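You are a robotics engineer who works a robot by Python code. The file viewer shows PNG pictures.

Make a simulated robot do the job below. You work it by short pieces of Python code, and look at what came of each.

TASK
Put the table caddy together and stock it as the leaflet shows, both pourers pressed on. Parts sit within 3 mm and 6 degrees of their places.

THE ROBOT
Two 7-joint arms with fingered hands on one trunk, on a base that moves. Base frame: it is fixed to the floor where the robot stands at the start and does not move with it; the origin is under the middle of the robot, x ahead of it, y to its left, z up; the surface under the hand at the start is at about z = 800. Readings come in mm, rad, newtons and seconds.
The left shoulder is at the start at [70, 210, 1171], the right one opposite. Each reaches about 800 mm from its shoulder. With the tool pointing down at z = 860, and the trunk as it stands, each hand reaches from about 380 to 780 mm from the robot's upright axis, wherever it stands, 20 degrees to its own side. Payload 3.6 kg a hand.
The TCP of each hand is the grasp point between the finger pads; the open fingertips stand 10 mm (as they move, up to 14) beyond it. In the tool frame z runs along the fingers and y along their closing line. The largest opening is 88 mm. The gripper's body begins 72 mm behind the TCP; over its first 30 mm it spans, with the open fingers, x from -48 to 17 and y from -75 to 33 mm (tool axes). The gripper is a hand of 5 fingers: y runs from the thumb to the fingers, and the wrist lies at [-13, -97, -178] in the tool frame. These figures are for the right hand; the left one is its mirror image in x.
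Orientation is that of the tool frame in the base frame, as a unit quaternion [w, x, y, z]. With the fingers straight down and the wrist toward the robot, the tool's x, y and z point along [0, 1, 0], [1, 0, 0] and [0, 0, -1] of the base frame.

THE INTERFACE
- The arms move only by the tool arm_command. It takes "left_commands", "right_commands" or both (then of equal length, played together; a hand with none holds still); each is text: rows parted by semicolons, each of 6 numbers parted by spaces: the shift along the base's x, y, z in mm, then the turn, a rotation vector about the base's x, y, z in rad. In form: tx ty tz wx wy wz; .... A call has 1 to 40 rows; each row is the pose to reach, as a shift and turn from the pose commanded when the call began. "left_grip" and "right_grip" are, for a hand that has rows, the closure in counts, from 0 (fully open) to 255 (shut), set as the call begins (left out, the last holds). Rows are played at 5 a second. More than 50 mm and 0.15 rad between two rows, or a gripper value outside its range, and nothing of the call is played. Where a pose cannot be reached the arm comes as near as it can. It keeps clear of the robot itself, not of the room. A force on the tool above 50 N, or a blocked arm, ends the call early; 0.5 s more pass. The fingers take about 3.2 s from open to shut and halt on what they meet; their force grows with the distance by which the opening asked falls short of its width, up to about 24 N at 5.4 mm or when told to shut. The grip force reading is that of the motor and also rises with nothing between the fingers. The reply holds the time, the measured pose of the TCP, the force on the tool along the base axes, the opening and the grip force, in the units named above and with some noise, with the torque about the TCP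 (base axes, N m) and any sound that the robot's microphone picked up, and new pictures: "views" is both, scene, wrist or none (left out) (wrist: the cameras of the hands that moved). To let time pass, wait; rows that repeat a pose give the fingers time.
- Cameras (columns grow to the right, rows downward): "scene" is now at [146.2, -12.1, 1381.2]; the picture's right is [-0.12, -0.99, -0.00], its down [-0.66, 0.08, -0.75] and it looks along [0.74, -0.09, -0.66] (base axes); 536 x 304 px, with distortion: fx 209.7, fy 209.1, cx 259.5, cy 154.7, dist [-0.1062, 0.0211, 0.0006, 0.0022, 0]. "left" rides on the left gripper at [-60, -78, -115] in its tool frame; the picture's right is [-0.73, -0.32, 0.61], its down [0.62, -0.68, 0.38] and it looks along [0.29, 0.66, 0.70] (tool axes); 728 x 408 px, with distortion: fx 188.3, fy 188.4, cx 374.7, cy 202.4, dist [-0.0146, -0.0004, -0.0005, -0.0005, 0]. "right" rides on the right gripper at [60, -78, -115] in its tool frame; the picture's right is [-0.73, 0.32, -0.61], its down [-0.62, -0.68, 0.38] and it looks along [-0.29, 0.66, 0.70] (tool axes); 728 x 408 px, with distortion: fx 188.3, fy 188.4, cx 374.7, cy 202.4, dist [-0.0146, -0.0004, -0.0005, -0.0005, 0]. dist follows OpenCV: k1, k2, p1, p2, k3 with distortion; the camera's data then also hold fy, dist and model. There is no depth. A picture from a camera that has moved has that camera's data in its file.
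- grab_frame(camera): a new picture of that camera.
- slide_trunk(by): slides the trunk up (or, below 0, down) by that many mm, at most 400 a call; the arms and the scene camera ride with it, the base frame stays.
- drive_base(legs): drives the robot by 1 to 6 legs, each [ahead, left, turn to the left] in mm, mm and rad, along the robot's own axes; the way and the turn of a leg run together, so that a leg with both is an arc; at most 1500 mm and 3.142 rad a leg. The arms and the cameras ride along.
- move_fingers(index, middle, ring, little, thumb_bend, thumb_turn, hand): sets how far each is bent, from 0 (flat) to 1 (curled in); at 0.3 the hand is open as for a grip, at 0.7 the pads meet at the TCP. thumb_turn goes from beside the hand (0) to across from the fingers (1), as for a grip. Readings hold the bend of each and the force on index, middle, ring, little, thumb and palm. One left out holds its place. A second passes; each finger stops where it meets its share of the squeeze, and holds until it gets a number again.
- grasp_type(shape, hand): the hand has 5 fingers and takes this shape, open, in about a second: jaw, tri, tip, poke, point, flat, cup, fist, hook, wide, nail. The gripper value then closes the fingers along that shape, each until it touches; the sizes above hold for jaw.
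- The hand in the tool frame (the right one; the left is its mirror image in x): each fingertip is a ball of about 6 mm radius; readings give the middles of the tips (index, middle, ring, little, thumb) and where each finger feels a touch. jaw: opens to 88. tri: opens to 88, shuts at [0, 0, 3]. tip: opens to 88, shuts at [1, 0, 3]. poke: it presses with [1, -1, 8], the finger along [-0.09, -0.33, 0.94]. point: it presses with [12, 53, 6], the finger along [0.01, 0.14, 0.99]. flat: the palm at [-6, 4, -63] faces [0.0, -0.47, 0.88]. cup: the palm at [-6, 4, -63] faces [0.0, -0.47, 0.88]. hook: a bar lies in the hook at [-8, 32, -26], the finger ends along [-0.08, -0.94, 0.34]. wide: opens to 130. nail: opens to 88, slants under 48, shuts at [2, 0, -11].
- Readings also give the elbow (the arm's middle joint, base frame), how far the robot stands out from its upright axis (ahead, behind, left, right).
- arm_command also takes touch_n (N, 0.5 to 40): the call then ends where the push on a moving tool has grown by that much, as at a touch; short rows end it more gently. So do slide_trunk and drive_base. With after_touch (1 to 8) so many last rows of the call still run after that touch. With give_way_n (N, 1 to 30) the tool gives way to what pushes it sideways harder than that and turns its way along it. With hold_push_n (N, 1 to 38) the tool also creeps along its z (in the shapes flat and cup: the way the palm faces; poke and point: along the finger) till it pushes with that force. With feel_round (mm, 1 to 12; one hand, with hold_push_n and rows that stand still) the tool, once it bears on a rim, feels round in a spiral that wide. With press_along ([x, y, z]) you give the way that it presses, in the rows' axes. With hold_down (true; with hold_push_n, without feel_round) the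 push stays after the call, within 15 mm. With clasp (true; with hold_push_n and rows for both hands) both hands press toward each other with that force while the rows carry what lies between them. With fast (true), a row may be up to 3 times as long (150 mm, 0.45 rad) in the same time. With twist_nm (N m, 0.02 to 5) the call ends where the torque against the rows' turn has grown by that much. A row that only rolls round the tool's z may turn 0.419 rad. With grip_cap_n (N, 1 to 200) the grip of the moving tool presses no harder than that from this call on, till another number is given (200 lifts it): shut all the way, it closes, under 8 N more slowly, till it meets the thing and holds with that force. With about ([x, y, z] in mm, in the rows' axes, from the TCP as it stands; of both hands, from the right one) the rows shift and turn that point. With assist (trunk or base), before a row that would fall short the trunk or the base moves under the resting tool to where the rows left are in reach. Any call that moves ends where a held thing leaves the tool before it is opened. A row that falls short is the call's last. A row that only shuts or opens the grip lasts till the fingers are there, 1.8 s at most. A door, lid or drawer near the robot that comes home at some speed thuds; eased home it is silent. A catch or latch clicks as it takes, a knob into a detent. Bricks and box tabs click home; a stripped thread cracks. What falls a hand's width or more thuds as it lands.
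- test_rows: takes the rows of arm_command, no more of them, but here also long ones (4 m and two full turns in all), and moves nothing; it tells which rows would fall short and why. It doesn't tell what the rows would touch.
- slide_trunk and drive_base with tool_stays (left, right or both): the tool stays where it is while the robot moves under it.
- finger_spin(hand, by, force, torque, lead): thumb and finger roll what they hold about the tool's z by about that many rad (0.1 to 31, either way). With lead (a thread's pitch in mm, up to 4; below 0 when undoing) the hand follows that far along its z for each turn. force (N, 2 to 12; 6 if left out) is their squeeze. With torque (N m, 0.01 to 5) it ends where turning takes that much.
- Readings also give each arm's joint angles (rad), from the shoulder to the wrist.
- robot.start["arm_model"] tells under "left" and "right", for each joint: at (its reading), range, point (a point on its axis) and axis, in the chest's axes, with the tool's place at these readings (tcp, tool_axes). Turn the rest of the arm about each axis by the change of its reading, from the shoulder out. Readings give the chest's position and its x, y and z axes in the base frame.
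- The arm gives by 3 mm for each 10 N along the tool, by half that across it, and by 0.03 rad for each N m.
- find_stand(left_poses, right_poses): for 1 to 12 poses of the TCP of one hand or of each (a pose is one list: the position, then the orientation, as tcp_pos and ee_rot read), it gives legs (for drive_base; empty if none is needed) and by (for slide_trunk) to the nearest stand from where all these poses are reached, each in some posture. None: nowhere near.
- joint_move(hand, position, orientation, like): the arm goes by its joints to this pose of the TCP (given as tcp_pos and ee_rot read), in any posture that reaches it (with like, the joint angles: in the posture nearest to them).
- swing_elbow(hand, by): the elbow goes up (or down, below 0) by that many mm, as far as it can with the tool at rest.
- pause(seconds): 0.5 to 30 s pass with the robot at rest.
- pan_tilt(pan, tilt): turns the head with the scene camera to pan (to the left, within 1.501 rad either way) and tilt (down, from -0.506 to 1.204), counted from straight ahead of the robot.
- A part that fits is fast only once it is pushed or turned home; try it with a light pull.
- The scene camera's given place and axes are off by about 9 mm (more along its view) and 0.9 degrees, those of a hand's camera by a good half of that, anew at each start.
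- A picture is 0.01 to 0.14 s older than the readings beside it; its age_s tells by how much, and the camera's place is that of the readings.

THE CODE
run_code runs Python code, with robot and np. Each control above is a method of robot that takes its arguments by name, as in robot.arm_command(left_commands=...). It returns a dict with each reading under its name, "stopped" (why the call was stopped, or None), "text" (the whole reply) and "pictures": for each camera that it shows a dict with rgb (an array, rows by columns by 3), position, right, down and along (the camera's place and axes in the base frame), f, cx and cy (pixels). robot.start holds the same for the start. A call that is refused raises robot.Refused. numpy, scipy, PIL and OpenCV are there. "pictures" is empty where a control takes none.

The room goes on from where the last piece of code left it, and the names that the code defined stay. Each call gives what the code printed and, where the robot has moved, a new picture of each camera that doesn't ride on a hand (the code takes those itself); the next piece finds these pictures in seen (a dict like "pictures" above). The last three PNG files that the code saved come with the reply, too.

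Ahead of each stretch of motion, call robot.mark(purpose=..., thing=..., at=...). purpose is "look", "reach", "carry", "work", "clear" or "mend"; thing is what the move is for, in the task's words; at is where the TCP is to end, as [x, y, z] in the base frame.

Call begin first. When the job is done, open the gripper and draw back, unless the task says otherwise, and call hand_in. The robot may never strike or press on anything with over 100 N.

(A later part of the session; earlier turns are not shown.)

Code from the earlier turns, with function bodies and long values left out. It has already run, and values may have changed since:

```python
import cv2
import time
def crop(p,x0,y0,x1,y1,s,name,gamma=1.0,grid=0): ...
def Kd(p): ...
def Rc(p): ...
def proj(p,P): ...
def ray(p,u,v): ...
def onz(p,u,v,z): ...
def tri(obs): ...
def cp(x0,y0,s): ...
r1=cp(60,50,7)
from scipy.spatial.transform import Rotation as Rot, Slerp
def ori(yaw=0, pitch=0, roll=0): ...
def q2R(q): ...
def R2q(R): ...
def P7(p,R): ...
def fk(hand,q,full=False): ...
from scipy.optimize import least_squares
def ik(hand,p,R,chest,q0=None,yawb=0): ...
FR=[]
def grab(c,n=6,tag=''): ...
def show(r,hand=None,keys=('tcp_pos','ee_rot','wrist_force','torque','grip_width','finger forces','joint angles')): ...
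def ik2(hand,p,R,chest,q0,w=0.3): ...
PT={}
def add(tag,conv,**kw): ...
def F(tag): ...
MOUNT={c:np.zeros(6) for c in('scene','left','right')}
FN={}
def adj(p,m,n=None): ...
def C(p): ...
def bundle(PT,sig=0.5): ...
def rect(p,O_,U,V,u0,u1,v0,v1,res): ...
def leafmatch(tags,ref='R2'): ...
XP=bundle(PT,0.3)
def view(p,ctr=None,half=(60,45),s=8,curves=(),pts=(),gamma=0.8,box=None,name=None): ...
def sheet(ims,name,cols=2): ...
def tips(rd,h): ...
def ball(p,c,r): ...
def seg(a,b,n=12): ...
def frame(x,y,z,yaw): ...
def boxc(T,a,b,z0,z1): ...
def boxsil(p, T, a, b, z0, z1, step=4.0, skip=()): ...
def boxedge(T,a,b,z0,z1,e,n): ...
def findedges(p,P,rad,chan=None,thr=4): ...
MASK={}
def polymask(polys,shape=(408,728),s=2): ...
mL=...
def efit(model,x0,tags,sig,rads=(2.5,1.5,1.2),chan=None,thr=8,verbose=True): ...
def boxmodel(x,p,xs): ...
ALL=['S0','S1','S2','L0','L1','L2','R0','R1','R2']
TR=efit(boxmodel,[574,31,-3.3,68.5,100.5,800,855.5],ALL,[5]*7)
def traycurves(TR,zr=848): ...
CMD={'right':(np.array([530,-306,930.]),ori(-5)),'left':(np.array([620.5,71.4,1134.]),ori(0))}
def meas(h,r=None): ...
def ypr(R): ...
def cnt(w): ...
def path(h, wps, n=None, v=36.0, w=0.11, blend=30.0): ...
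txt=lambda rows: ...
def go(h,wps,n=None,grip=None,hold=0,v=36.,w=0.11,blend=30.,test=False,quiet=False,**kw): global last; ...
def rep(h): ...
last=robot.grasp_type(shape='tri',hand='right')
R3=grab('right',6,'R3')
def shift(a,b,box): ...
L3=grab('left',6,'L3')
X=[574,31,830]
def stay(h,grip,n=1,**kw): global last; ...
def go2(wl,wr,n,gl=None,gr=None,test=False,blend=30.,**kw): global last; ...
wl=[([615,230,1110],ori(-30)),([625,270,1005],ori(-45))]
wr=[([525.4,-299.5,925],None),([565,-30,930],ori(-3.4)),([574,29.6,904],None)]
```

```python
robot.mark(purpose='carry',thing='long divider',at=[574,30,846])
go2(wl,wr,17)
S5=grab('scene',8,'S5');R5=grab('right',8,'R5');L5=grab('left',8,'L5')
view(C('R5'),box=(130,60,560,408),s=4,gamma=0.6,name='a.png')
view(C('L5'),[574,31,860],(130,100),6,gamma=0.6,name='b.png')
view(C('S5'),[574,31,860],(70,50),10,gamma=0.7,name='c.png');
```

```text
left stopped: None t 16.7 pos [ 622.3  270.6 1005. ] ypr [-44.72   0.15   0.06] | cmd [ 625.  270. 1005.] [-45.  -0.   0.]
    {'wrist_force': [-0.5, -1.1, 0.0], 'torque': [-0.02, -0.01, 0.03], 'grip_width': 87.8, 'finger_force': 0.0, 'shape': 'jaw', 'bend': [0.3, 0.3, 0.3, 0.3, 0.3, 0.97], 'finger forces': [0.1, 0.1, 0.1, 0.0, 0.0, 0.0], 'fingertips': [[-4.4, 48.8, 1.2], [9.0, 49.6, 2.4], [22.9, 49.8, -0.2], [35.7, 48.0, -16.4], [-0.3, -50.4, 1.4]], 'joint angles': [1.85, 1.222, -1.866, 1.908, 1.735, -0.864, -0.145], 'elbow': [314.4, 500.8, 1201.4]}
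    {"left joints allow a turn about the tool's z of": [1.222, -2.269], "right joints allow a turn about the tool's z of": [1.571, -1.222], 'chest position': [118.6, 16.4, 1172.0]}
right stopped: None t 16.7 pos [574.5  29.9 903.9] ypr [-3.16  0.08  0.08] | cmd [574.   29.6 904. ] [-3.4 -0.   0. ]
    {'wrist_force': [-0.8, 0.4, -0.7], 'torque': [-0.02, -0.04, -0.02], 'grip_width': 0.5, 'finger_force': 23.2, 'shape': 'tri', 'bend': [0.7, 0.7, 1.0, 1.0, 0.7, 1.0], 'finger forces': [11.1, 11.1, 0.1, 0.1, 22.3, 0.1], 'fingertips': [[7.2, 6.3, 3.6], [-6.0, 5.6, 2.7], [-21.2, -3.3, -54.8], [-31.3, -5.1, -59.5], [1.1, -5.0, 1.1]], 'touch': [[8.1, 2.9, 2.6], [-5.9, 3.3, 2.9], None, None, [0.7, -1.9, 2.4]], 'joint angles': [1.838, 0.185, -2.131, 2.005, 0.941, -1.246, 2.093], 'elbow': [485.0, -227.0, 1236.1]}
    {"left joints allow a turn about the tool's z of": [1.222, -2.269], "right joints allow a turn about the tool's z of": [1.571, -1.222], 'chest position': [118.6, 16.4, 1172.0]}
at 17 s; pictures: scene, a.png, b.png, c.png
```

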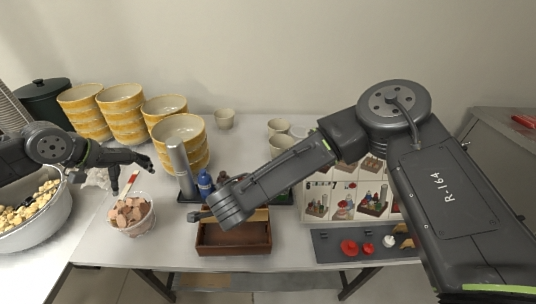

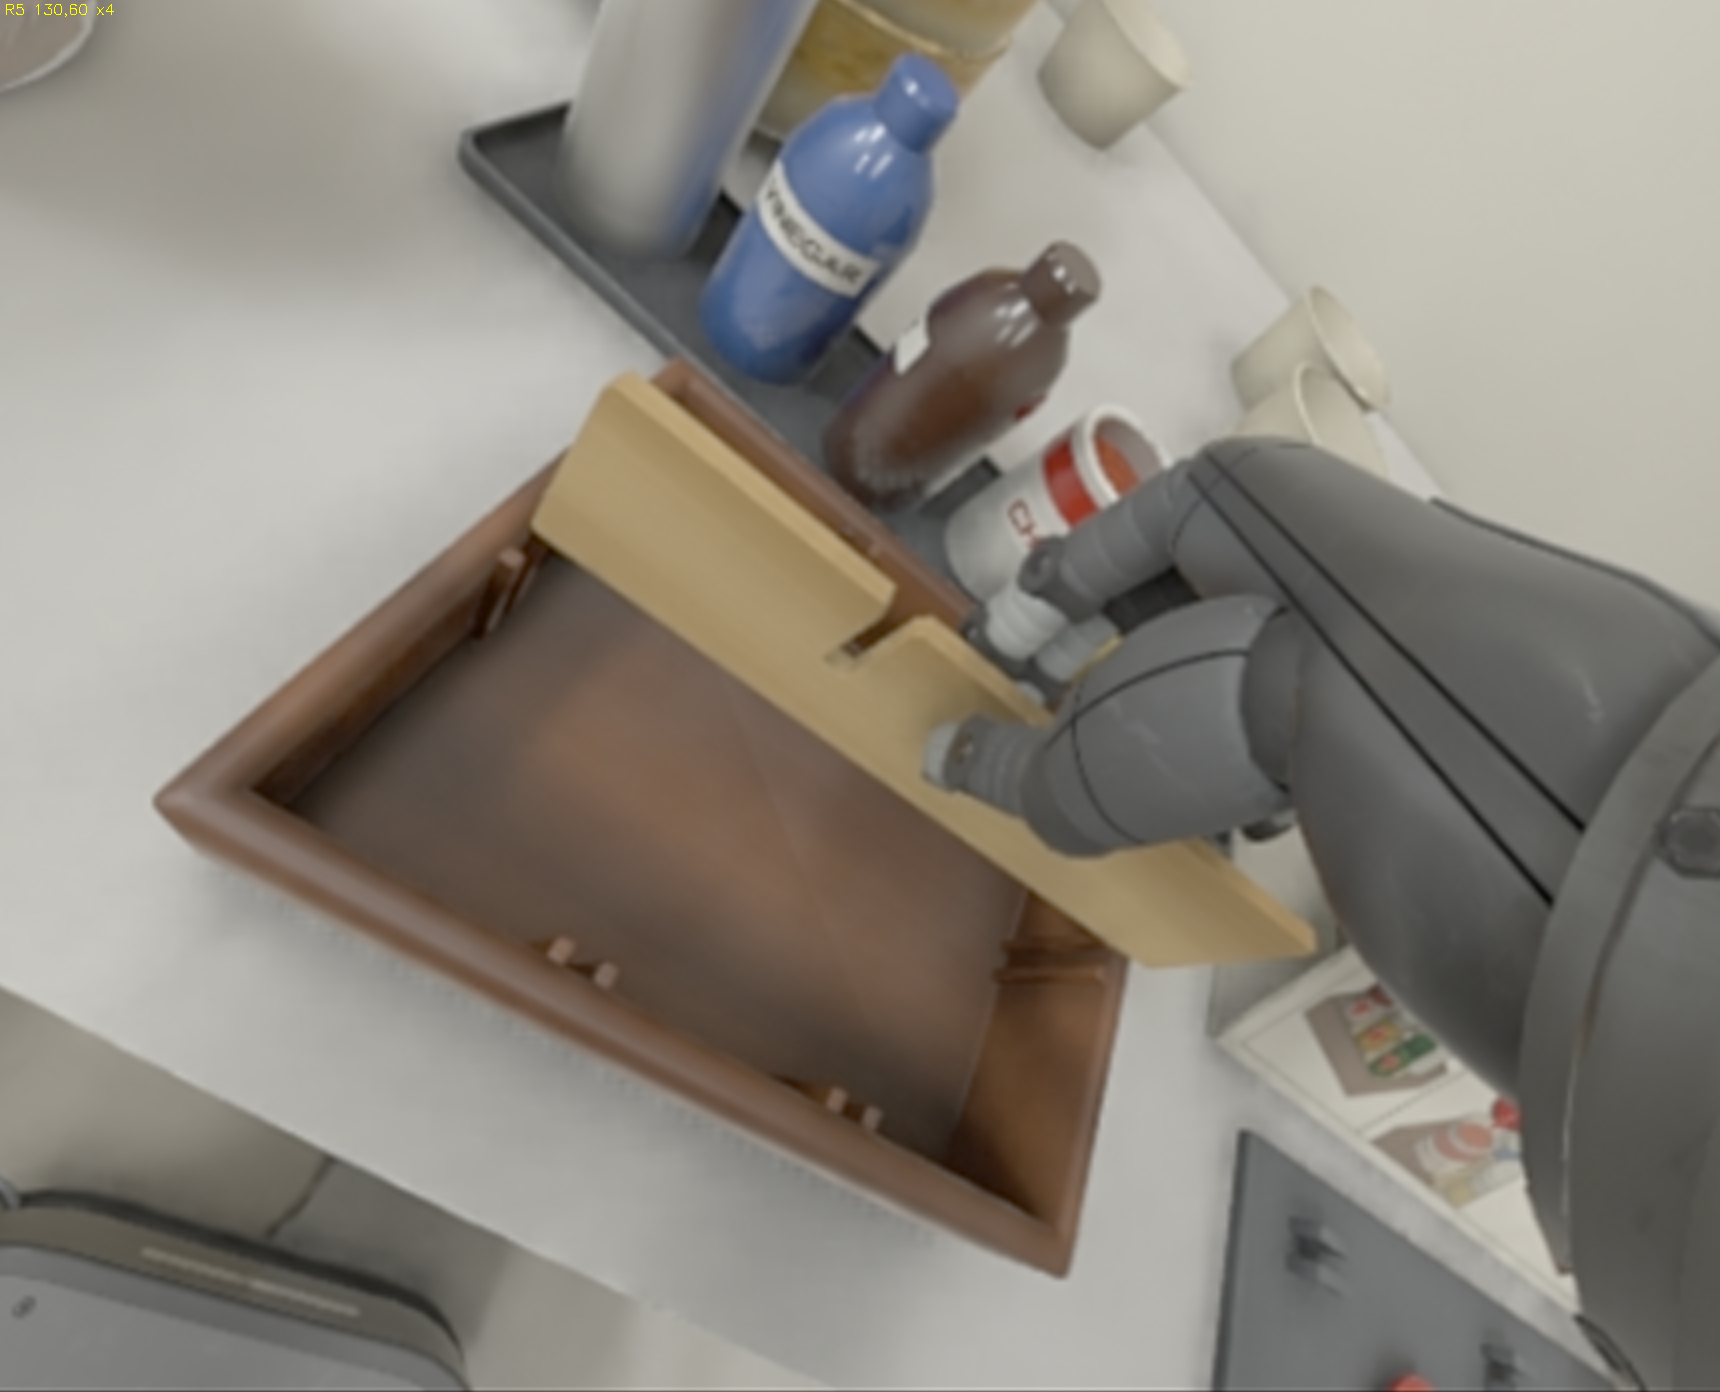

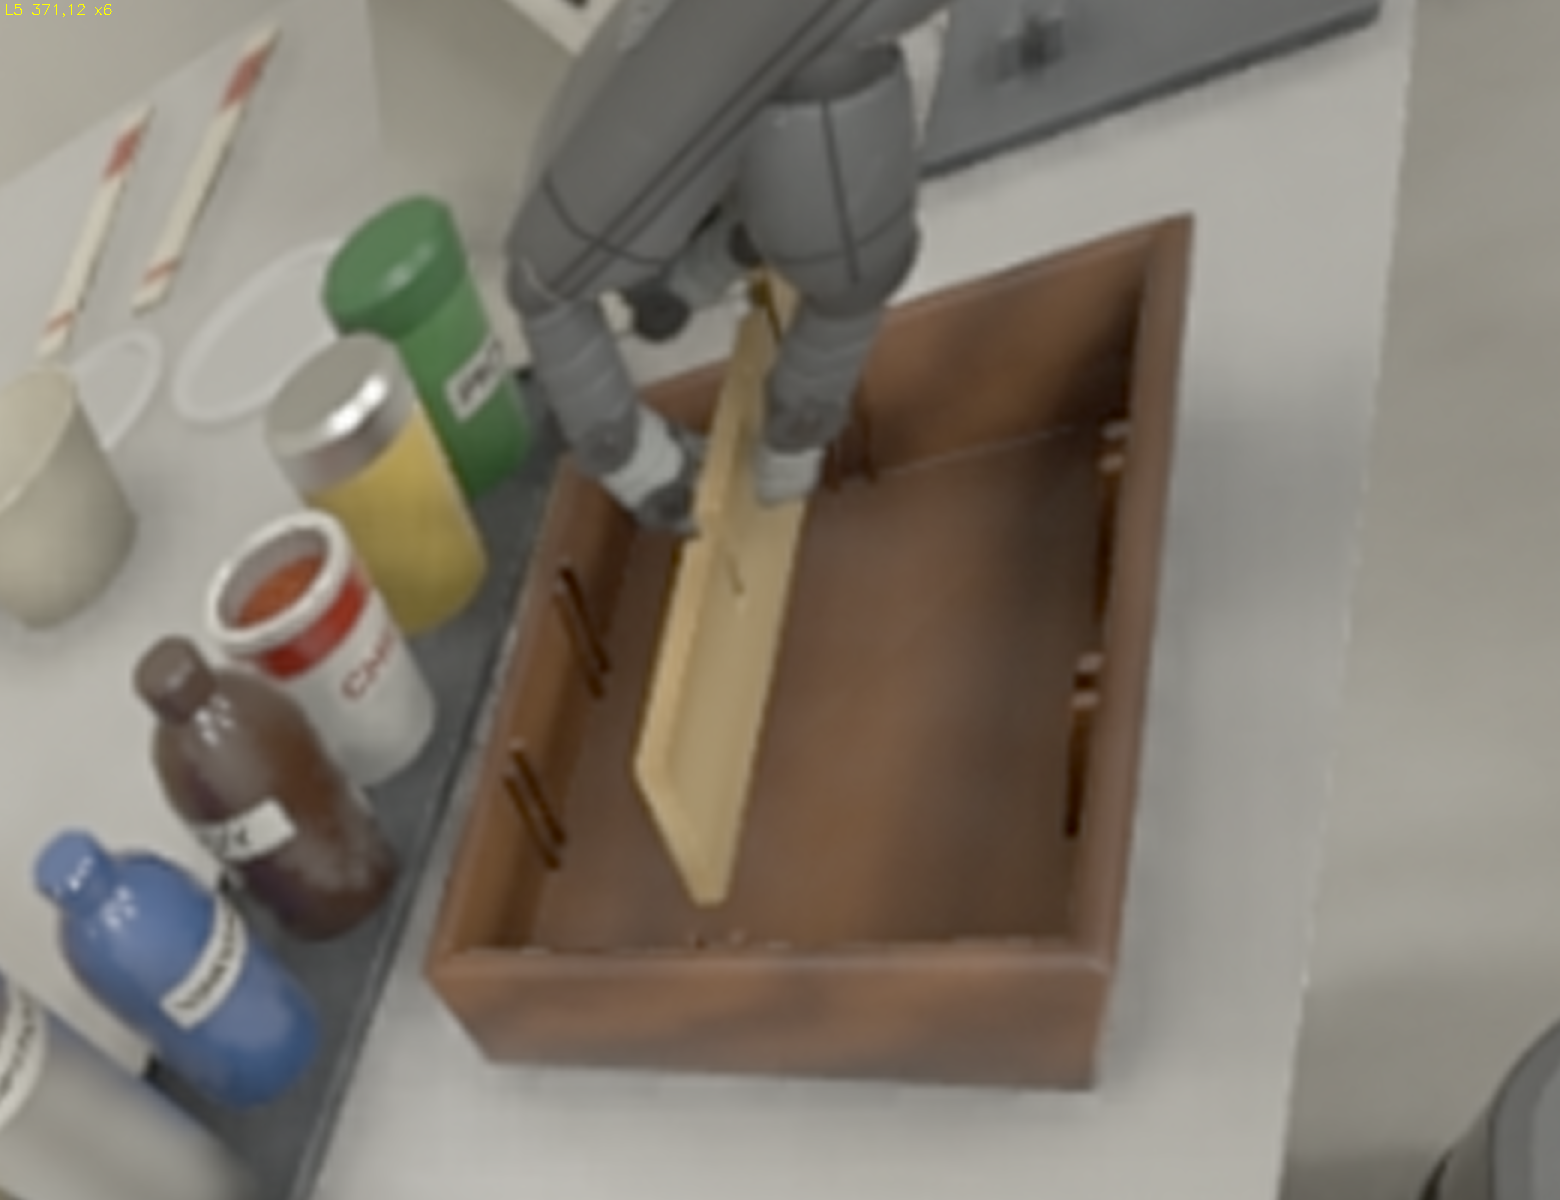

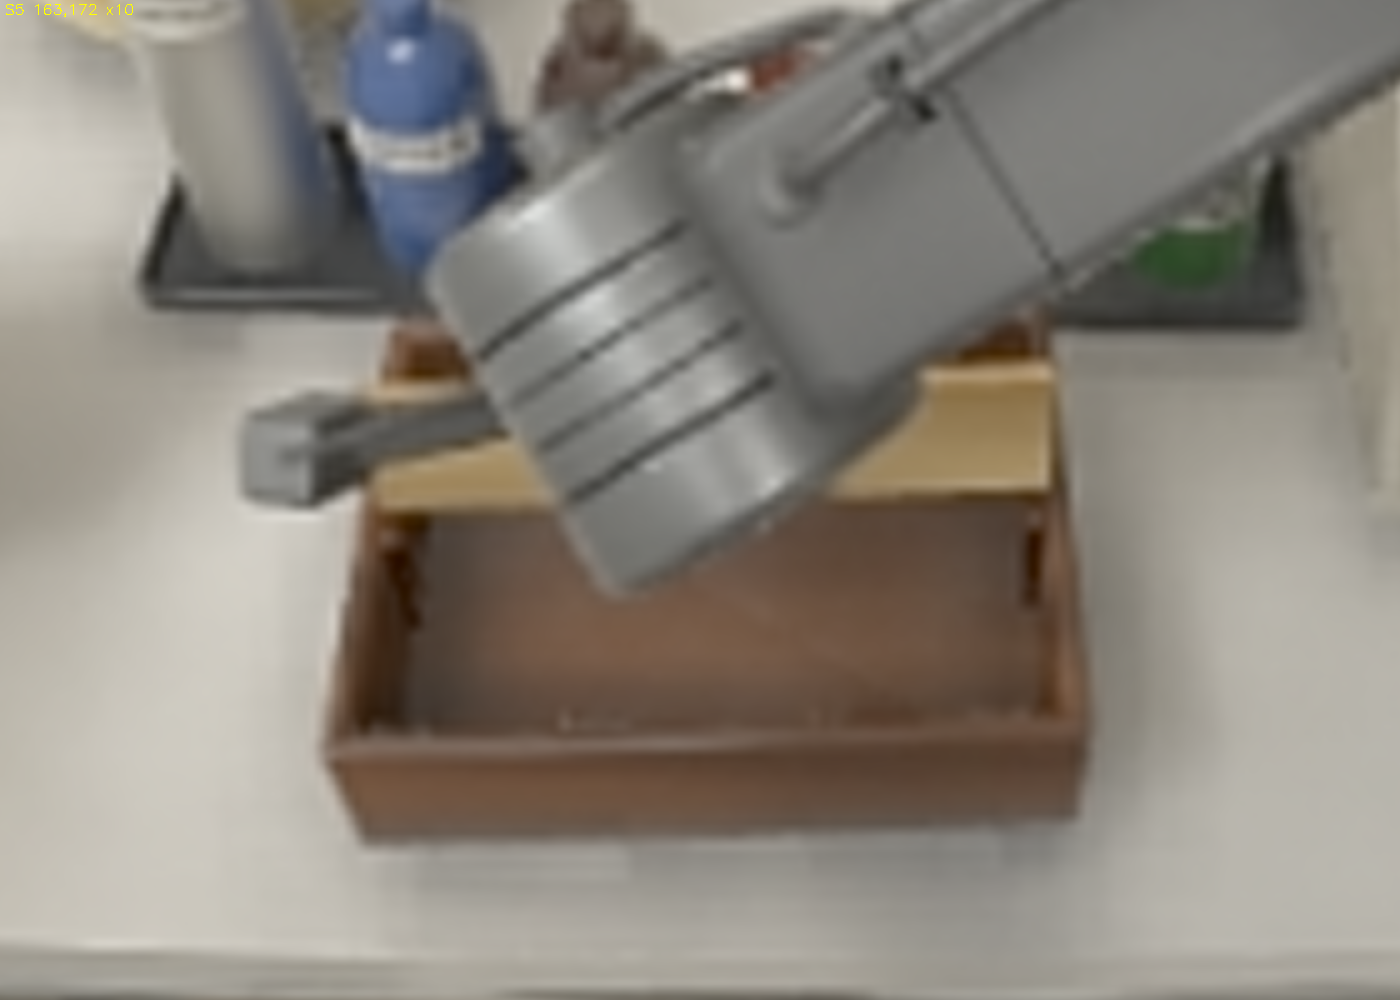

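```python
def vpoly(pl,x0,y0,s): return [(2*(X/s+x0-.5),2*(Y/s+y0-.5)) for X,Y in pl]
mRc=polymask([vpoly([(1720,630),(1430,495),(1300,440),(1215,440),(1030,540),(965,620),(1050,710),(1040,725),(940,715),(918,760),(940,790),(1020,820),(1080,862),(1290,840),(1340,970),(1520,1110),(1540,1392),(2400,1392),(2400,540),(1900,540)],130,60,4)])
MASK['R5']=mRc
MASK['L5']=polymask([vpoly([(600,0),(505,240),(530,370),(620,520),(700,540),(700,440),(640,390),(740,300),(790,300),(755,500),(815,500),(920,250),(900,40),(950,0)],371,12,6)])|mL
MASK['S5']=polymask([vpoly([(240,410),(480,390),(430,270),(900,0),(1400,0),(1400,80),(1060,290),(920,380),(915,420),(620,600),(520,450),(310,505),(245,505)],163,172,10)],(304,536))
def frame6(x):
    R=Rot.from_euler('ZYX',x[3:6],degrees=True).as_matrix();o=np.array(x[:3]);return lambda P:np.array(P,float)@R.T+o
def plate(x,p,xs):   # x: top-middle xyz, yaw, tilt about y, tilt about x, half thickness, half length, height
    T=frame6(x);Ts=frame6(xs);dims=[2*xs[6],2*xs[7],xs[8]]
    return [boxedge(T,x[6],x[7],-x[8],0,e,max(2,int(dims[e[0]]/4))) for e in boxsil(p,Ts,xs[6],xs[7],-xs[8],0)]
def traym(x,p,xs):  # outer box + inner rim edges that hide the inside; x[7] wall
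    o=boxmodel(x,p,xs);T=frame(x[0],x[1],0,x[2]);c=Rot.from_euler('z',-xs[2],degrees=True).apply(p['position']-[xs[0],xs[1],0]);a=xs[3]-xs[7];b=xs[4]-xs[7]
    for cond,e,n in((c[0]<-a-10,(1,0,1),30),(c[0]>a+10,(1,1,1),30),(c[1]<-b-10,(0,0,1),20),(c[1]>b+10,(0,1,1),20)):
        if cond:o.append(boxedge(T,x[3]-x[7],x[4]-x[7],x[5],x[6],e,n))
    return o
def jfit(objs,free,rads=(3,2,1.3),usepts=True,sn=(1,1,1,2,2,2),verbose=True):
    # objs: dicts model,x,sig,tags,chan ; free: tags whose pose is refined
    off=np.cumsum([0]+[len(o['x']) for o in objs]);N=off[-1]
    x=np.r_[np.concatenate([np.array(o['x'],float) for o in objs]),np.concatenate([FN.get(t,np.zeros(6)) for t in free]) if free else []]
    x0=x.copy();x0[N:]=0;sig=np.r_[np.concatenate([o['sig'] for o in objs]),np.tile(sn,len(free))]
    tags=sorted({t for o in objs for t in o['tags']}|set(free));fixed={t:C(t) for t in tags};raw={t:F(t) for t in free}
    def cams(x):
        c=dict(fixed)
        for i,t in enumerate(free): c[t]=adj(raw[t],MOUNT[raw[t]['cam']],x[N+6*i:N+6*i+6])
        return c
    pts={t:[k for k in PT if t in PT[k] and k in XP] for t in free} if usepts else {}
    pts={t:(np.array([XP[k] for k in ks]),np.array([PT[k][t] for k in ks])) for t,ks in pts.items() if ks}
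    for rad in rads:
        xs=x.copy();cs=cams(xs)
        obs={(i,t):[findedges(cs[t],P,rad,o.get('chan'),o.get('thr',6)) for P in o['model'](xs[off[i]:off[i+1]],cs[t],xs[off[i]:off[i+1]])] for i,o in enumerate(objs) for t in o['tags']}
        def res(x):
            c=cams(x);r={}
            for (i,t),ob in obs.items():
                Ps=objs[i]['model'](x[off[i]:off[i+1]],cs[t],xs[off[i]:off[i+1]])
                r[i,t]=np.sum((proj(c[t],np.vstack(Ps))-np.vstack([b[0] for b in ob]))*np.vstack([b[1] for b in ob]),1)[np.concatenate([b[2] for b in ob])]
            for t,(X,uv) in pts.items(): r['p',t]=(proj(c[t],X)-uv).ravel()
            return r
        x=least_squares(lambda x:np.r_[np.concatenate(list(res(x).values()))/0.4,(x-x0)/sig],x,loss='cauchy',f_scale=1.5,x_scale=np.minimum(sig,1),max_nfev=25).x
    for i,t in enumerate(free): FN[t]=x[N+6*i:N+6*i+6]
    out=[x[off[i]:off[i+1]] for i in range(len(objs))]
    if verbose:
        for o in out: print(o)
        print({t:FN[t].round(1).tolist() for t in free});print({k:(len(r),round(float(np.median(np.abs(r))),2)) for k,r in res(x).items() if len(r)})
    return out
v5=cp(130,60,4);w5=cp(371,12,6)
add('R5',v5,blue=(926,86),brown=(1073,270),matBL=(1242,1131),leafBL=(1216,1042))
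add('L5',w5,blue=(67,860),brown=(165,667),chilli=(279,578),yellow=(328,393),green=(388,253))
TR=np.r_[TR[:7],6.5]
TR,=jfit([dict(model=traym,x=TR,sig=[1,1,1,1,1,2,2,2],tags=ALL+['R5','L5','S5'])],['R5','L5','S5'],rads=(4,2.5,1.3))
```

```text
[574.09  31.03  -3.41  69.22 101.25 799.16 854.73   6.95]
{'R5': [-0.3, -1.7, -0.6, -7.4, -0.5, -2.2], 'L5': [-2.2, 0.8, 1.5, 0.1, 10.6, -0.7], 'S5': [-0.1, -2.1, -0.2, -2.3, 0.0, -0.2]}
{(0, 'S0'): (172, 0.17), (0, 'S1'): (181, 0.18), (0, 'S2'): (181, 0.18), (0, 'L0'): (139, 0.2), (0, 'L1'): (130, 0.24), (0, 'L2'): (134, 0.22), (0, 'R0'): (175, 0.27), (0, 'R1'): (152, 0.29), (0, 'R2'): (65, 0.22), (0, 'R5'): (129, 0.12), (0, 'L5'): (142, 0.21), (0, 'S5'): (129, 0.21), ('p', 'R5'): (8, 1.53), ('p', 'L5'): (10, 0.96)}
at 17 s; pictures: none, as the robot has not moved
```

```python
u5=cp(163,172,10)
print(tri([(C('R5'),*v5(532,522)),(C('L5'),*w5(722,906)),(C('S5'),*u5(380,510))]))
print(tri([(C('R5'),*v5(634,371)),(C('L5'),*w5(633,772)),(C('S5'),*u5(370,383))]))
print(tri([(C('R5'),*v5(1147,968)),(C('S5'),*u5(1050,487))]))
print(tri([(C('R5'),*v5(1316,930)),(C('S5'),*u5(1053,362))]))
P5,=jfit([dict(model=plate,x=[576,30,917,-3.4,3,0,2.5,92.7,52],sig=[5,5,5,5,5,5,.5,1,3],tags=['R5','L5','S5'],chan=[0.3,1,-0.9])],[],rads=(6,4,2.5,1.3))
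def platec(x): return boxc(frame6(x),x[6],x[7],-x[8],0)
def ribs(TR,g=3.5,w=3,d=4,zt=853,py=32):
    T=frame(TR[0],TR[1],0,TR[2]);a=TR[3]-TR[7];b=TR[4]-TR[7];o=[]
    for s in(-1,1):
        for k in(-1,1):
            o.append(T([[k*g,s*b,zt],[k*g,s*(b-d),zt],[k*(g+w),s*(b-d),zt],[k*(g+w),s*b,zt]]))
            for y in(-py,py): o.append(T([[s*a,y+k*g,zt],[s*(a-d),y+k*g,zt],[s*(a-d),y+k*(g+w),zt],[s*a,y+k*(g+w),zt]]))
    return o
def trayc(TR):
    T=frame(TR[0],TR[1],0,TR[2]);return boxc(T,TR[3],TR[4],TR[6],TR[6])+boxc(T,TR[3]-TR[7],TR[4]-TR[7],TR[6],TR[6])+ribs(TR)
cur=platec(P5)+trayc(TR)
view(C('R5'),box=(160,130,480,390),s=5,curves=cur,gamma=0.6,name='a.png')
view(C('L5'),box=(430,30,580,200),s=8,curves=cur,gamma=0.6,name='b.png');
```

```text
(array([576.4 , 123.05, 868.86]), [array([-0.4, -0.1]), array([-0.2, -0.1]), array([0.1, 0. ])])
(array([585.75, 119.64, 915.33]), [array([2.1, 0.9]), array([-0.5, -0.1]), array([-0.5,  0.4])])
(array([566.31, -63.44, 867.95]), [array([ 0.3, -0.4]), array([-0. ,  0.2])])
(array([574.01, -63.37, 917.96]), [array([ 0.3, -0.6]), array([0. , 0.2])])
[575.97  29.62 917.47  -3.29   2.86   0.03   2.76  92.79  50.  ]
{}
{(0, 'R5'): (82, 0.16), (0, 'L5'): (59, 0.31), (0, 'S5'): (32, 0.39)}
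at 17 s; pictures: a.png, b.png
```

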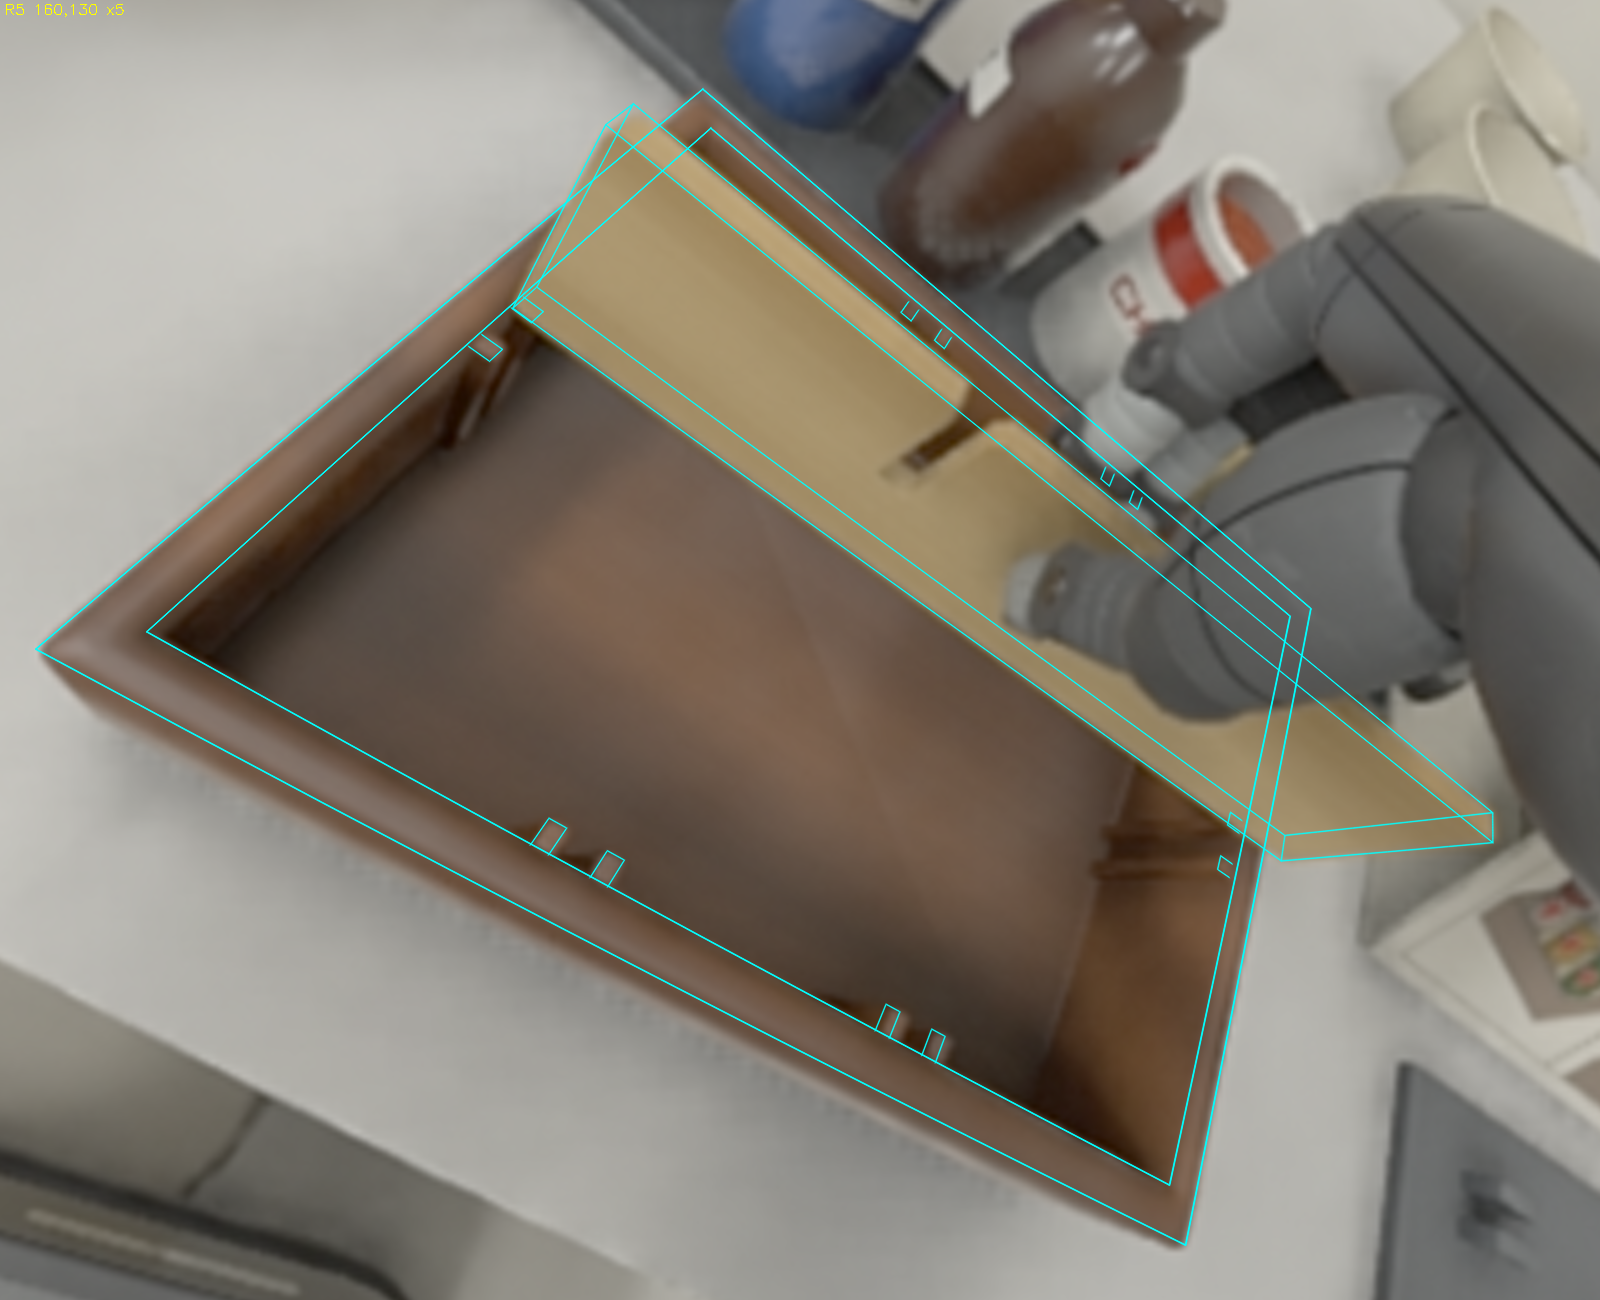

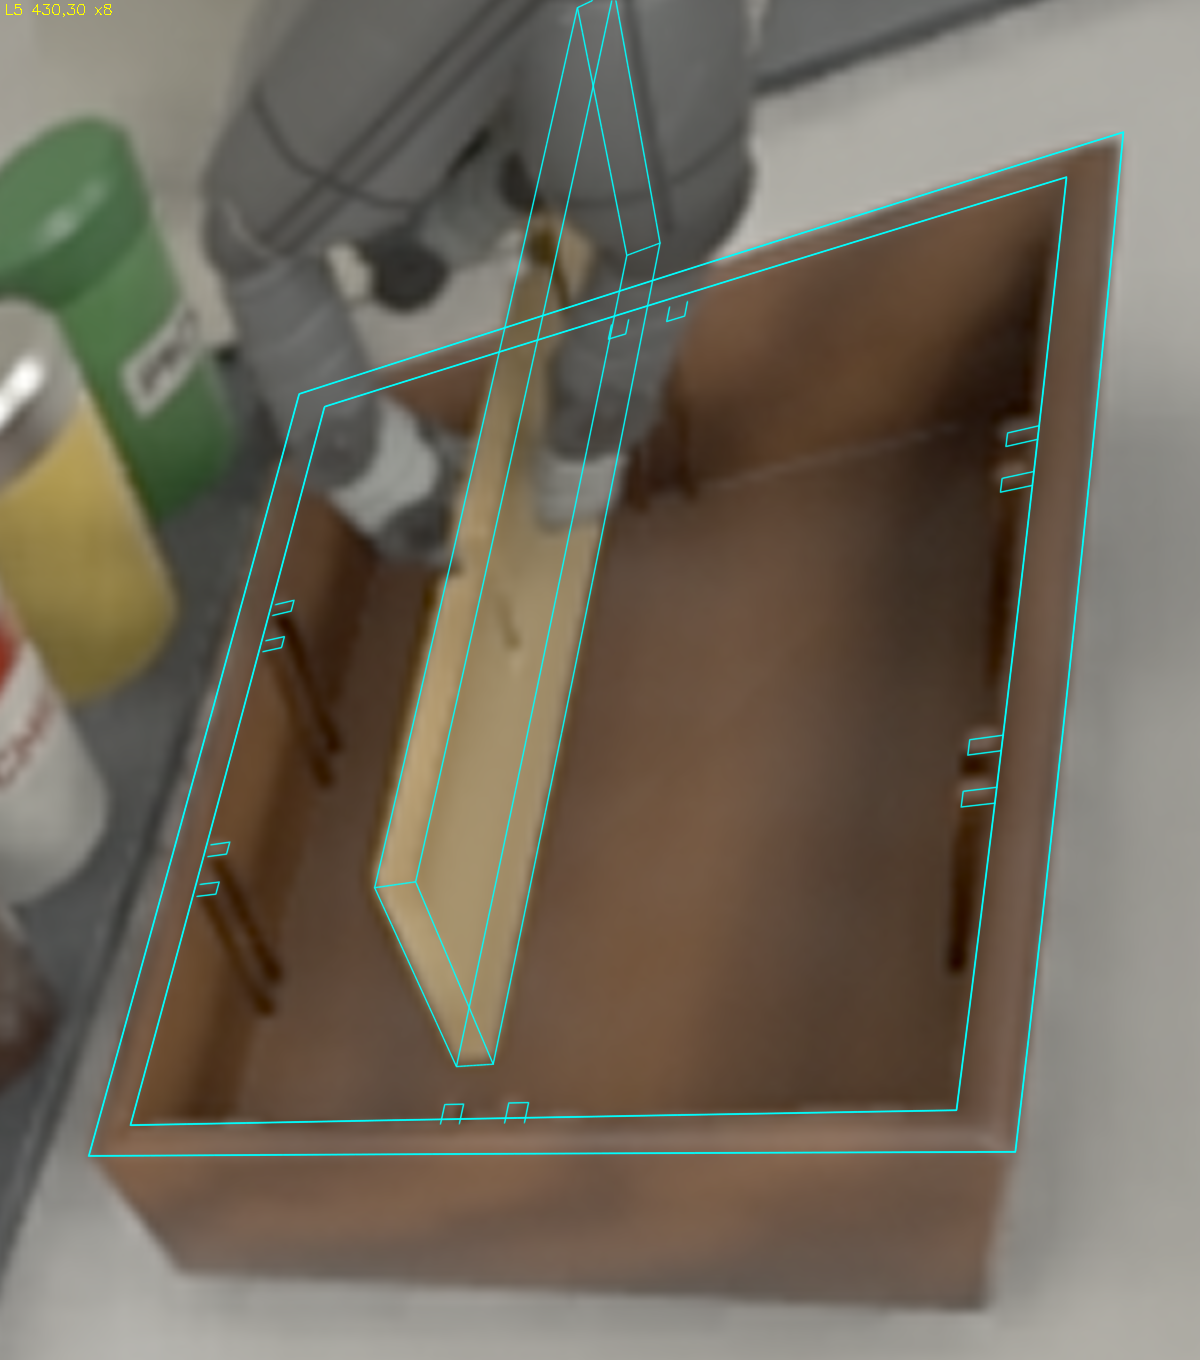

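```python
NOM={}
for h in('left','right'):
    fs=[p for p in FR if p['cam']==h]
    NOM[h]=(np.array([60 if h=='right' else -60,-78.5,-115]),Rot.concatenate([q2R(p['read'][h+'_ee_rot']).inv()*Rot.from_matrix(Rc(p).T) for p in fs]).mean())
def fuse(p,cmd=None):
    h=p['cam']
    if h=='scene' or 'tool' in p: return
    Rcam=Rot.from_matrix(Rc(p).T)*NOM[h][1].inv()
    Ps=[p['position']-Rcam.apply(NOM[h][0]),np.array(p['read'][h+'_tcp_pos'])];Rs=[Rcam,q2R(p['read'][h+'_ee_rot'])]
    if cmd is not None: Ps.append(np.array(cmd[0],float));Rs.append(cmd[1])
    P=np.mean(Ps,0);R=Rot.concatenate(Rs).mean();p['tool']=(P,R);p['alts']=Ps
    p['position']=P+R.apply(NOM[h][0]);p['right'],p['down'],p['along']=(R*NOM[h][1]).as_matrix().T
cm={'R2':([530,-306,930],ori(-5)),'R3':([525.4,-299.5,842],ori(-4.8)),'R4':([525.4,-299.5,842],ori(-4.8)),'R5':CMD['right'],'L5':CMD['left']}
for p in FR:
    if p['cam']=='scene':continue
    old=C(p);fuse(p,cm.get(p['tag']));M=Rc(p)
    FN[p['tag']]=np.r_[M@(old['position']-p['position']),Rot.from_matrix(M@Rc(old).T).as_rotvec()*1000]-MOUNT[p['cam']]
    print(p['tag'],np.array(p['alts']).round(1).tolist())
_grab=grab
def grab(c,n=6,tag='',free=True):
    p=_grab(c,n,tag);fuse(p,CMD.get(c) if free else None);return p
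# refit leaflet plane and add matches
Lp=np.array([XP[k] for k in XP if k.startswith('lf')])
leafmatch(['R3','R5','S5','S3','L5'])
a5=cp(160,130,5);b5=cp(430,30,8);c2=cp(0,0,7);r1c=cp(-2,74,4)
add('R5',v5,ribF1=(563,949),ribF2=(608,975),ribF3=(836,1101),ribF4=(872,1120),ribL1=(510,558),ribB1=(850,531),ribB2=(876,551),tFL=(153,800),tFR=(1069,1277),tBL=(676,357),LstFL=(458,143))
add('L5',w5,ribF1=(1086,699),ribF2=(1091,662),ribF3=(1112,464),ribF4=(1117,430),ribL1=(739,937),ribB1=(509,774),ribB2=(518,745),tFL=(1117,972),tFR=(1195,212),tBL=(423,972),bFL=(1094,1088),bBL=(488,1059))
del PT['LstFL'],PT['bFL'],PT['bBL']
add('R0',r1,ribL1=(478,192))
for k in ('LdivL','LdivR','Ls1','Ls2','S1R','S2R','redtip','whitetip','tBL','tBR','tFL','tFR','bFR'): PT.pop(k,None)
def fullfit(objs,tags,rads=(2,1.3),sn=(.6,.6,.6,1.5,1.5,1.5)):
    global XP
    ks=[k for k in PT if sum(t in tags for t in PT[k])>1];cams_=list(MOUNT)
    X0=np.array([tri([(C(t),*uv) for t,uv in PT[k].items() if t in tags])[0] for k in ks])
    off=np.cumsum([0]+[len(o['x']) for o in objs]);N=off[-1];nt=len(tags)
    x=np.r_[np.concatenate([np.array(o['x'],float) for o in objs]),np.concatenate([MOUNT[c] for c in cams_]),np.concatenate([FN.get(t,np.zeros(6)) for t in tags]),X0.ravel()]
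    NP=N+18+6*nt;x0=x[:NP].copy();x0[N:]=0
    sig=np.r_[np.concatenate([o['sig'] for o in objs]),[5,5,7,9,9,9],[3,3,4,5,5,5]*2,np.tile(sn,nt)]
    raw={t:F(t) for t in tags}
    cam=lambda x,j:adj(raw[tags[j]],x[N+6*cams_.index(raw[tags[j]]['cam']):][:6],x[N+18+6*j:][:6])
    idx={t:[i for i,k in enumerate(ks) if t in PT[k]] for t in tags};uv={t:np.array([PT[ks[i]][t] for i in idx[t]]) for t in tags};sg={t:np.array([0.25 if ks[i].startswith(('lf','rib')) else 0.7 for i in idx[t]])[:,None] for t in tags}
    for rad in rads:
        xs=x.copy();cs={t:cam(xs,j) for j,t in enumerate(tags)}
        obs={}
        for i,o in enumerate(objs):
            for t in o['tags']:
                ob=[findedges(cs[t],P,rad,o.get('chan'),o.get('thr',6)) for P in o['model'](xs[off[i]:off[i+1]],cs[t],xs[off[i]:off[i+1]])]
                obs[i,t]=[np.concatenate([b[k] for b in ob]) for k in range(3)]
        cache={}
        def rt(x,j):
            t=tags[j];c=cam(x,j);r=[]
            for i,o in enumerate(objs):
                if (i,t) in obs:
                    key=(i,t,x[off[i]:off[i+1]].tobytes())
                    if key not in cache: cache[key]=np.vstack(o['model'](x[off[i]:off[i+1]],cs[t],xs[off[i]:off[i+1]]))
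                    e,n,ok=obs[i,t];r.append(np.sum((proj(c,cache[key])-e)*n,1)[ok]/0.8)
            if idx[t]: r.append(((proj(c,x[NP:].reshape(-1,3)[idx[t]])-uv[t])/sg[t]).ravel())
            r=np.concatenate(r);return np.sign(r)*np.sqrt(np.log1p(r*r))
        f=lambda x:np.r_[np.concatenate([rt(x,j) for j in range(nt)]),(x[:NP]-x0)/sig]
        x=least_squares(f,x,max_nfev=10).x
    for i,c in enumerate(cams_): MOUNT[c]=x[N+6*i:][:6];print(c,MOUNT[c])
    for j,t in enumerate(tags): FN[t]=x[N+18+6*j:][:6];print(t,FN[t],round(float(np.median(np.abs(rt(x,j)))),2))
    XP=dict(zip(ks,x[NP:].reshape(-1,3)))
    out=[x[off[i]:off[i+1]] for i in range(len(objs))]
    for o in out:print(o)
    return out
t0=time.time()
TAGS=ALL+['R3','R5','L5','S5','S3']
TR,P5=fullfit([dict(model=traym,x=TR,sig=[9,9,5,3,3,9,9,2],tags=ALL+['R5','L5','S5']),dict(model=plate,x=P5,sig=[9,9,9,5,5,5,.5,2,3],tags=['R5','L5','S5'],chan=[0.3,1,-0.9])],TAGS)
print(time.time()-t0)
def intray(X): return Rot.from_euler('z',-TR[2],degrees=True).apply(np.array(X,float)-[TR[0],TR[1],0])
for k in XP:
    if not k.startswith('lf'): print(k,XP[k],intray(XP[k]) if k.startswith('rib') else '')
```

```text
L0 [[502.2, 56.7, 1132.6], [505.1, 56.1, 1133.9]]
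R0 [[436.2, -300.4, 1135.7], [435.8, -300.1, 1135.3]]
L1 [[620.0, 73.4, 1132.2], [621.8, 71.4, 1134.4]]
R1 [[552.4, -284.1, 1134.9], [552.8, -284.3, 1135.5]]
R2 [[530.7, -306.6, 930.8], [530.0, -306.4, 929.4], [530.0, -306.0, 930.0]]
L2 [[619.5, 71.8, 1133.3], [619.9, 71.4, 1133.6]]
R3 [[524.3, -299.3, 842.6], [525.6, -298.3, 844.1], [525.4, -299.5, 842.0]]
L3 [[619.5, 71.8, 1133.3], [619.9, 71.4, 1133.6]]
R4 [[525.1, -300.0, 841.8], [525.8, -298.3, 844.0], [525.4, -299.5, 842.0]]
R5 [[574.3, 28.1, 904.1], [574.5, 29.9, 903.9], [574.0, 29.6, 904.0]]
L5 [[622.5, 270.9, 1004.8], [622.3, 270.6, 1005.0], [625.0, 270.0, 1005.0]]
{'R3': 27, 'R5': 3, 'S5': 18, 'S3': 38}
scene [  3.75  -4.39  -7.84  -1.8    9.21 -12.93]
left [ 5.62 -1.39  2.93  1.37  5.    6.17]
right [-1.53 -4.92 -3.    0.59  0.2  -4.76]
S0 [-0.17 -0.12 -0.63  0.18  0.33  0.09] 0.17
S1 [ 0.05  0.03 -0.06 -0.35  0.48  0.15] 0.22
S2 [-0.04  0.01 -0.13 -0.06  0.34 -0.17] 0.22
L0 [-0.42  0.24 -0.68 -0.79 -0.88  0.95] 0.19
L1 [ 0.55 -0.2   0.67  0.57  0.23 -0.25] 0.18
L2 [ 0.05  0.08  0.22 -0.1   1.03  0.35] 0.1
R0 [ 0.33 -0.13 -0.53  1.03  0.41  0.78] 0.26
R1 [ 0.38  0.11  0.47  0.06  1.01 -0.9 ] 0.24
R2 [-0.25 -0.26  0.06 -0.15 -0.29  0.08] 0.21
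R3 [-0.71 -0.28 -0.06  0.23 -0.18  0.25] 0.15
R5 [ 0.18  0.36 -0.   -1.11 -0.94 -0.64] 0.26
L5 [ 0.06 -0.17 -0.15  0.45  0.07 -0.5 ] 0.22
S5 [ 0.08  0.04  0.38  0.16 -0.42 -0.26] 0.25
S3 [ 0.13 -0.01  0.37  0.03 -0.48 -0.17] 0.14
[574.21  29.49  -3.46  69.42 101.21 798.37 853.91   7.14]
[575.71  28.31 917.48  -3.24   2.63   0.1    2.81  92.37  49.97]
9.540078401565552
green [ 695.45 -133.81  892.11] 
yellow [703.46 -73.97 893.68] 
chilli [711.77  -6.79 884.23] 
brown [714.06  57.27 918.23] 
blue [728.73 120.11 918.66] 
lidknob [ 482.99 -291.12  835.11] 
matBL [ 560.39 -199.03  800.78] 
matFL [ 457.42 -189.27  801.17] 
matFR [ 424.01 -591.51  797.15] 
leafTL [ 735.03 -188.67 1060.91] 
leafBL [ 582.9  -174.85  803.95] 
leafBR [ 546.2  -589.95  803.52] 
ribF1 [516.48  69.36 853.25] [-60.02  36.31 853.25]
ribF2 [515.8   59.59 852.85] [-60.12  26.52 852.85]
ribF3 [512.48   3.39 850.84] [-60.04 -29.78 850.84]
ribF4 [511.95  -6.38 851.06] [-59.98 -39.56 851.06]
ribL1 [574.73 121.82 854.38] [ -5.05  92.19 854.38]
ribB1 [636.87  61.94 851.91] [ 60.59  36.16 851.91]
ribB2 [635.95  52.66 852.75] [ 60.23  26.85 852.75]
at 17 s; pictures: none, as the robot has not moved
```

```python
def correct(h,x,target,yaw):
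    # new commanded pose that puts the held thing (pose x, 6) upright at target with that yaw
    Ro=Rot.from_euler('ZYX',x[3:6],degrees=True);dR=Rot.from_euler('z',yaw,degrees=True)*Ro.inv()
    p,R=CMD[h];return np.array(target,float)+dR.apply(p-np.array(x[:3])),dR*R
p,R=correct('right',P5,[574.2,29.1,910],-3.46);print(p,ypr(R))
robot.mark(purpose='carry',thing='long divider',at=[float(p[0]),float(p[1]),842])
go('right',[(p,R),(p-[0,0,58],None)],n=16,blend=3,touch_n=4)
```

```text
[573.11  30.34 896.45] [-3.62  2.63 -0.09]
right stopped: stopped in row 16 (right hand): the force on the tool changed by as much as was asked; the commanded pose now lies on the row's line, as far along as the tool got t 20.7 pos [573.8  28.8 841.3] ypr [-3.56  2.44 -0.25] | cmd [573.8  28.8 841.3] [-3.56  2.44 -0.25]
    {'wrist_force': [-0.1, -1.0, 0.3], 'torque': [0.0, 0.02, 0.02], 'grip_width': 0.8, 'finger_force': 24.0, 'shape': 'tri', 'bend': [0.7, 0.7, 1.0, 1.0, 0.7, 1.0], 'finger forces': [11.8, 11.7, 0.0, 0.0, 23.1, 0.1], 'fingertips': [[7.2, 6.3, 3.6], [-6.5, 5.9, 2.0], [-21.2, -3.3, -54.8], [-31.3, -5.1, -59.5], [-0.2, -5.4, 2.1]], 'touch': [[6.4, 2.6, 2.5], [-6.5, 2.5, 2.3], None, None, [0.0, -2.1, 1.6]], 'joint angles': [1.695, 0.119, -2.224, 1.934, 0.759, -1.26, 2.204], 'elbow': [492.0, -209.8, 1194.7]}
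    {"right joints allow a turn about the tool's z of": [1.745, -3.316], 'chest position': [118.7, 16.5, 1171.9], 'stopped in row 16 (right hand)': "the force on the tool changed by as much as was asked; the commanded pose now lies on the row's line, as far along as the tool got"}
at 21 s; pictures: scene
```

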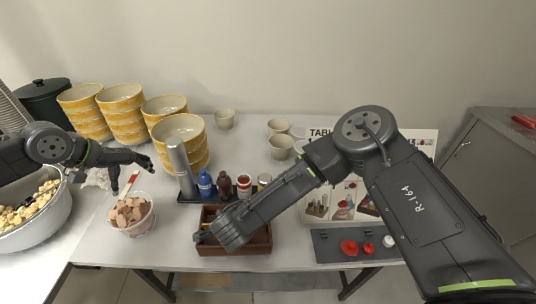

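```python
R6=grab('right',6,'R6',False);L6=grab('left',6,'L6');FN['L6']=FN['L5']
sheet([view(C('R6'),box=(130,60,560,408),s=3,gamma=0.6),view(C('L6'),box=(430,30,580,200),s=6,gamma=0.6,curves=trayc(TR))],'a.png')
```

```text
at 21 s; pictures: none, as the robot has not moved
```

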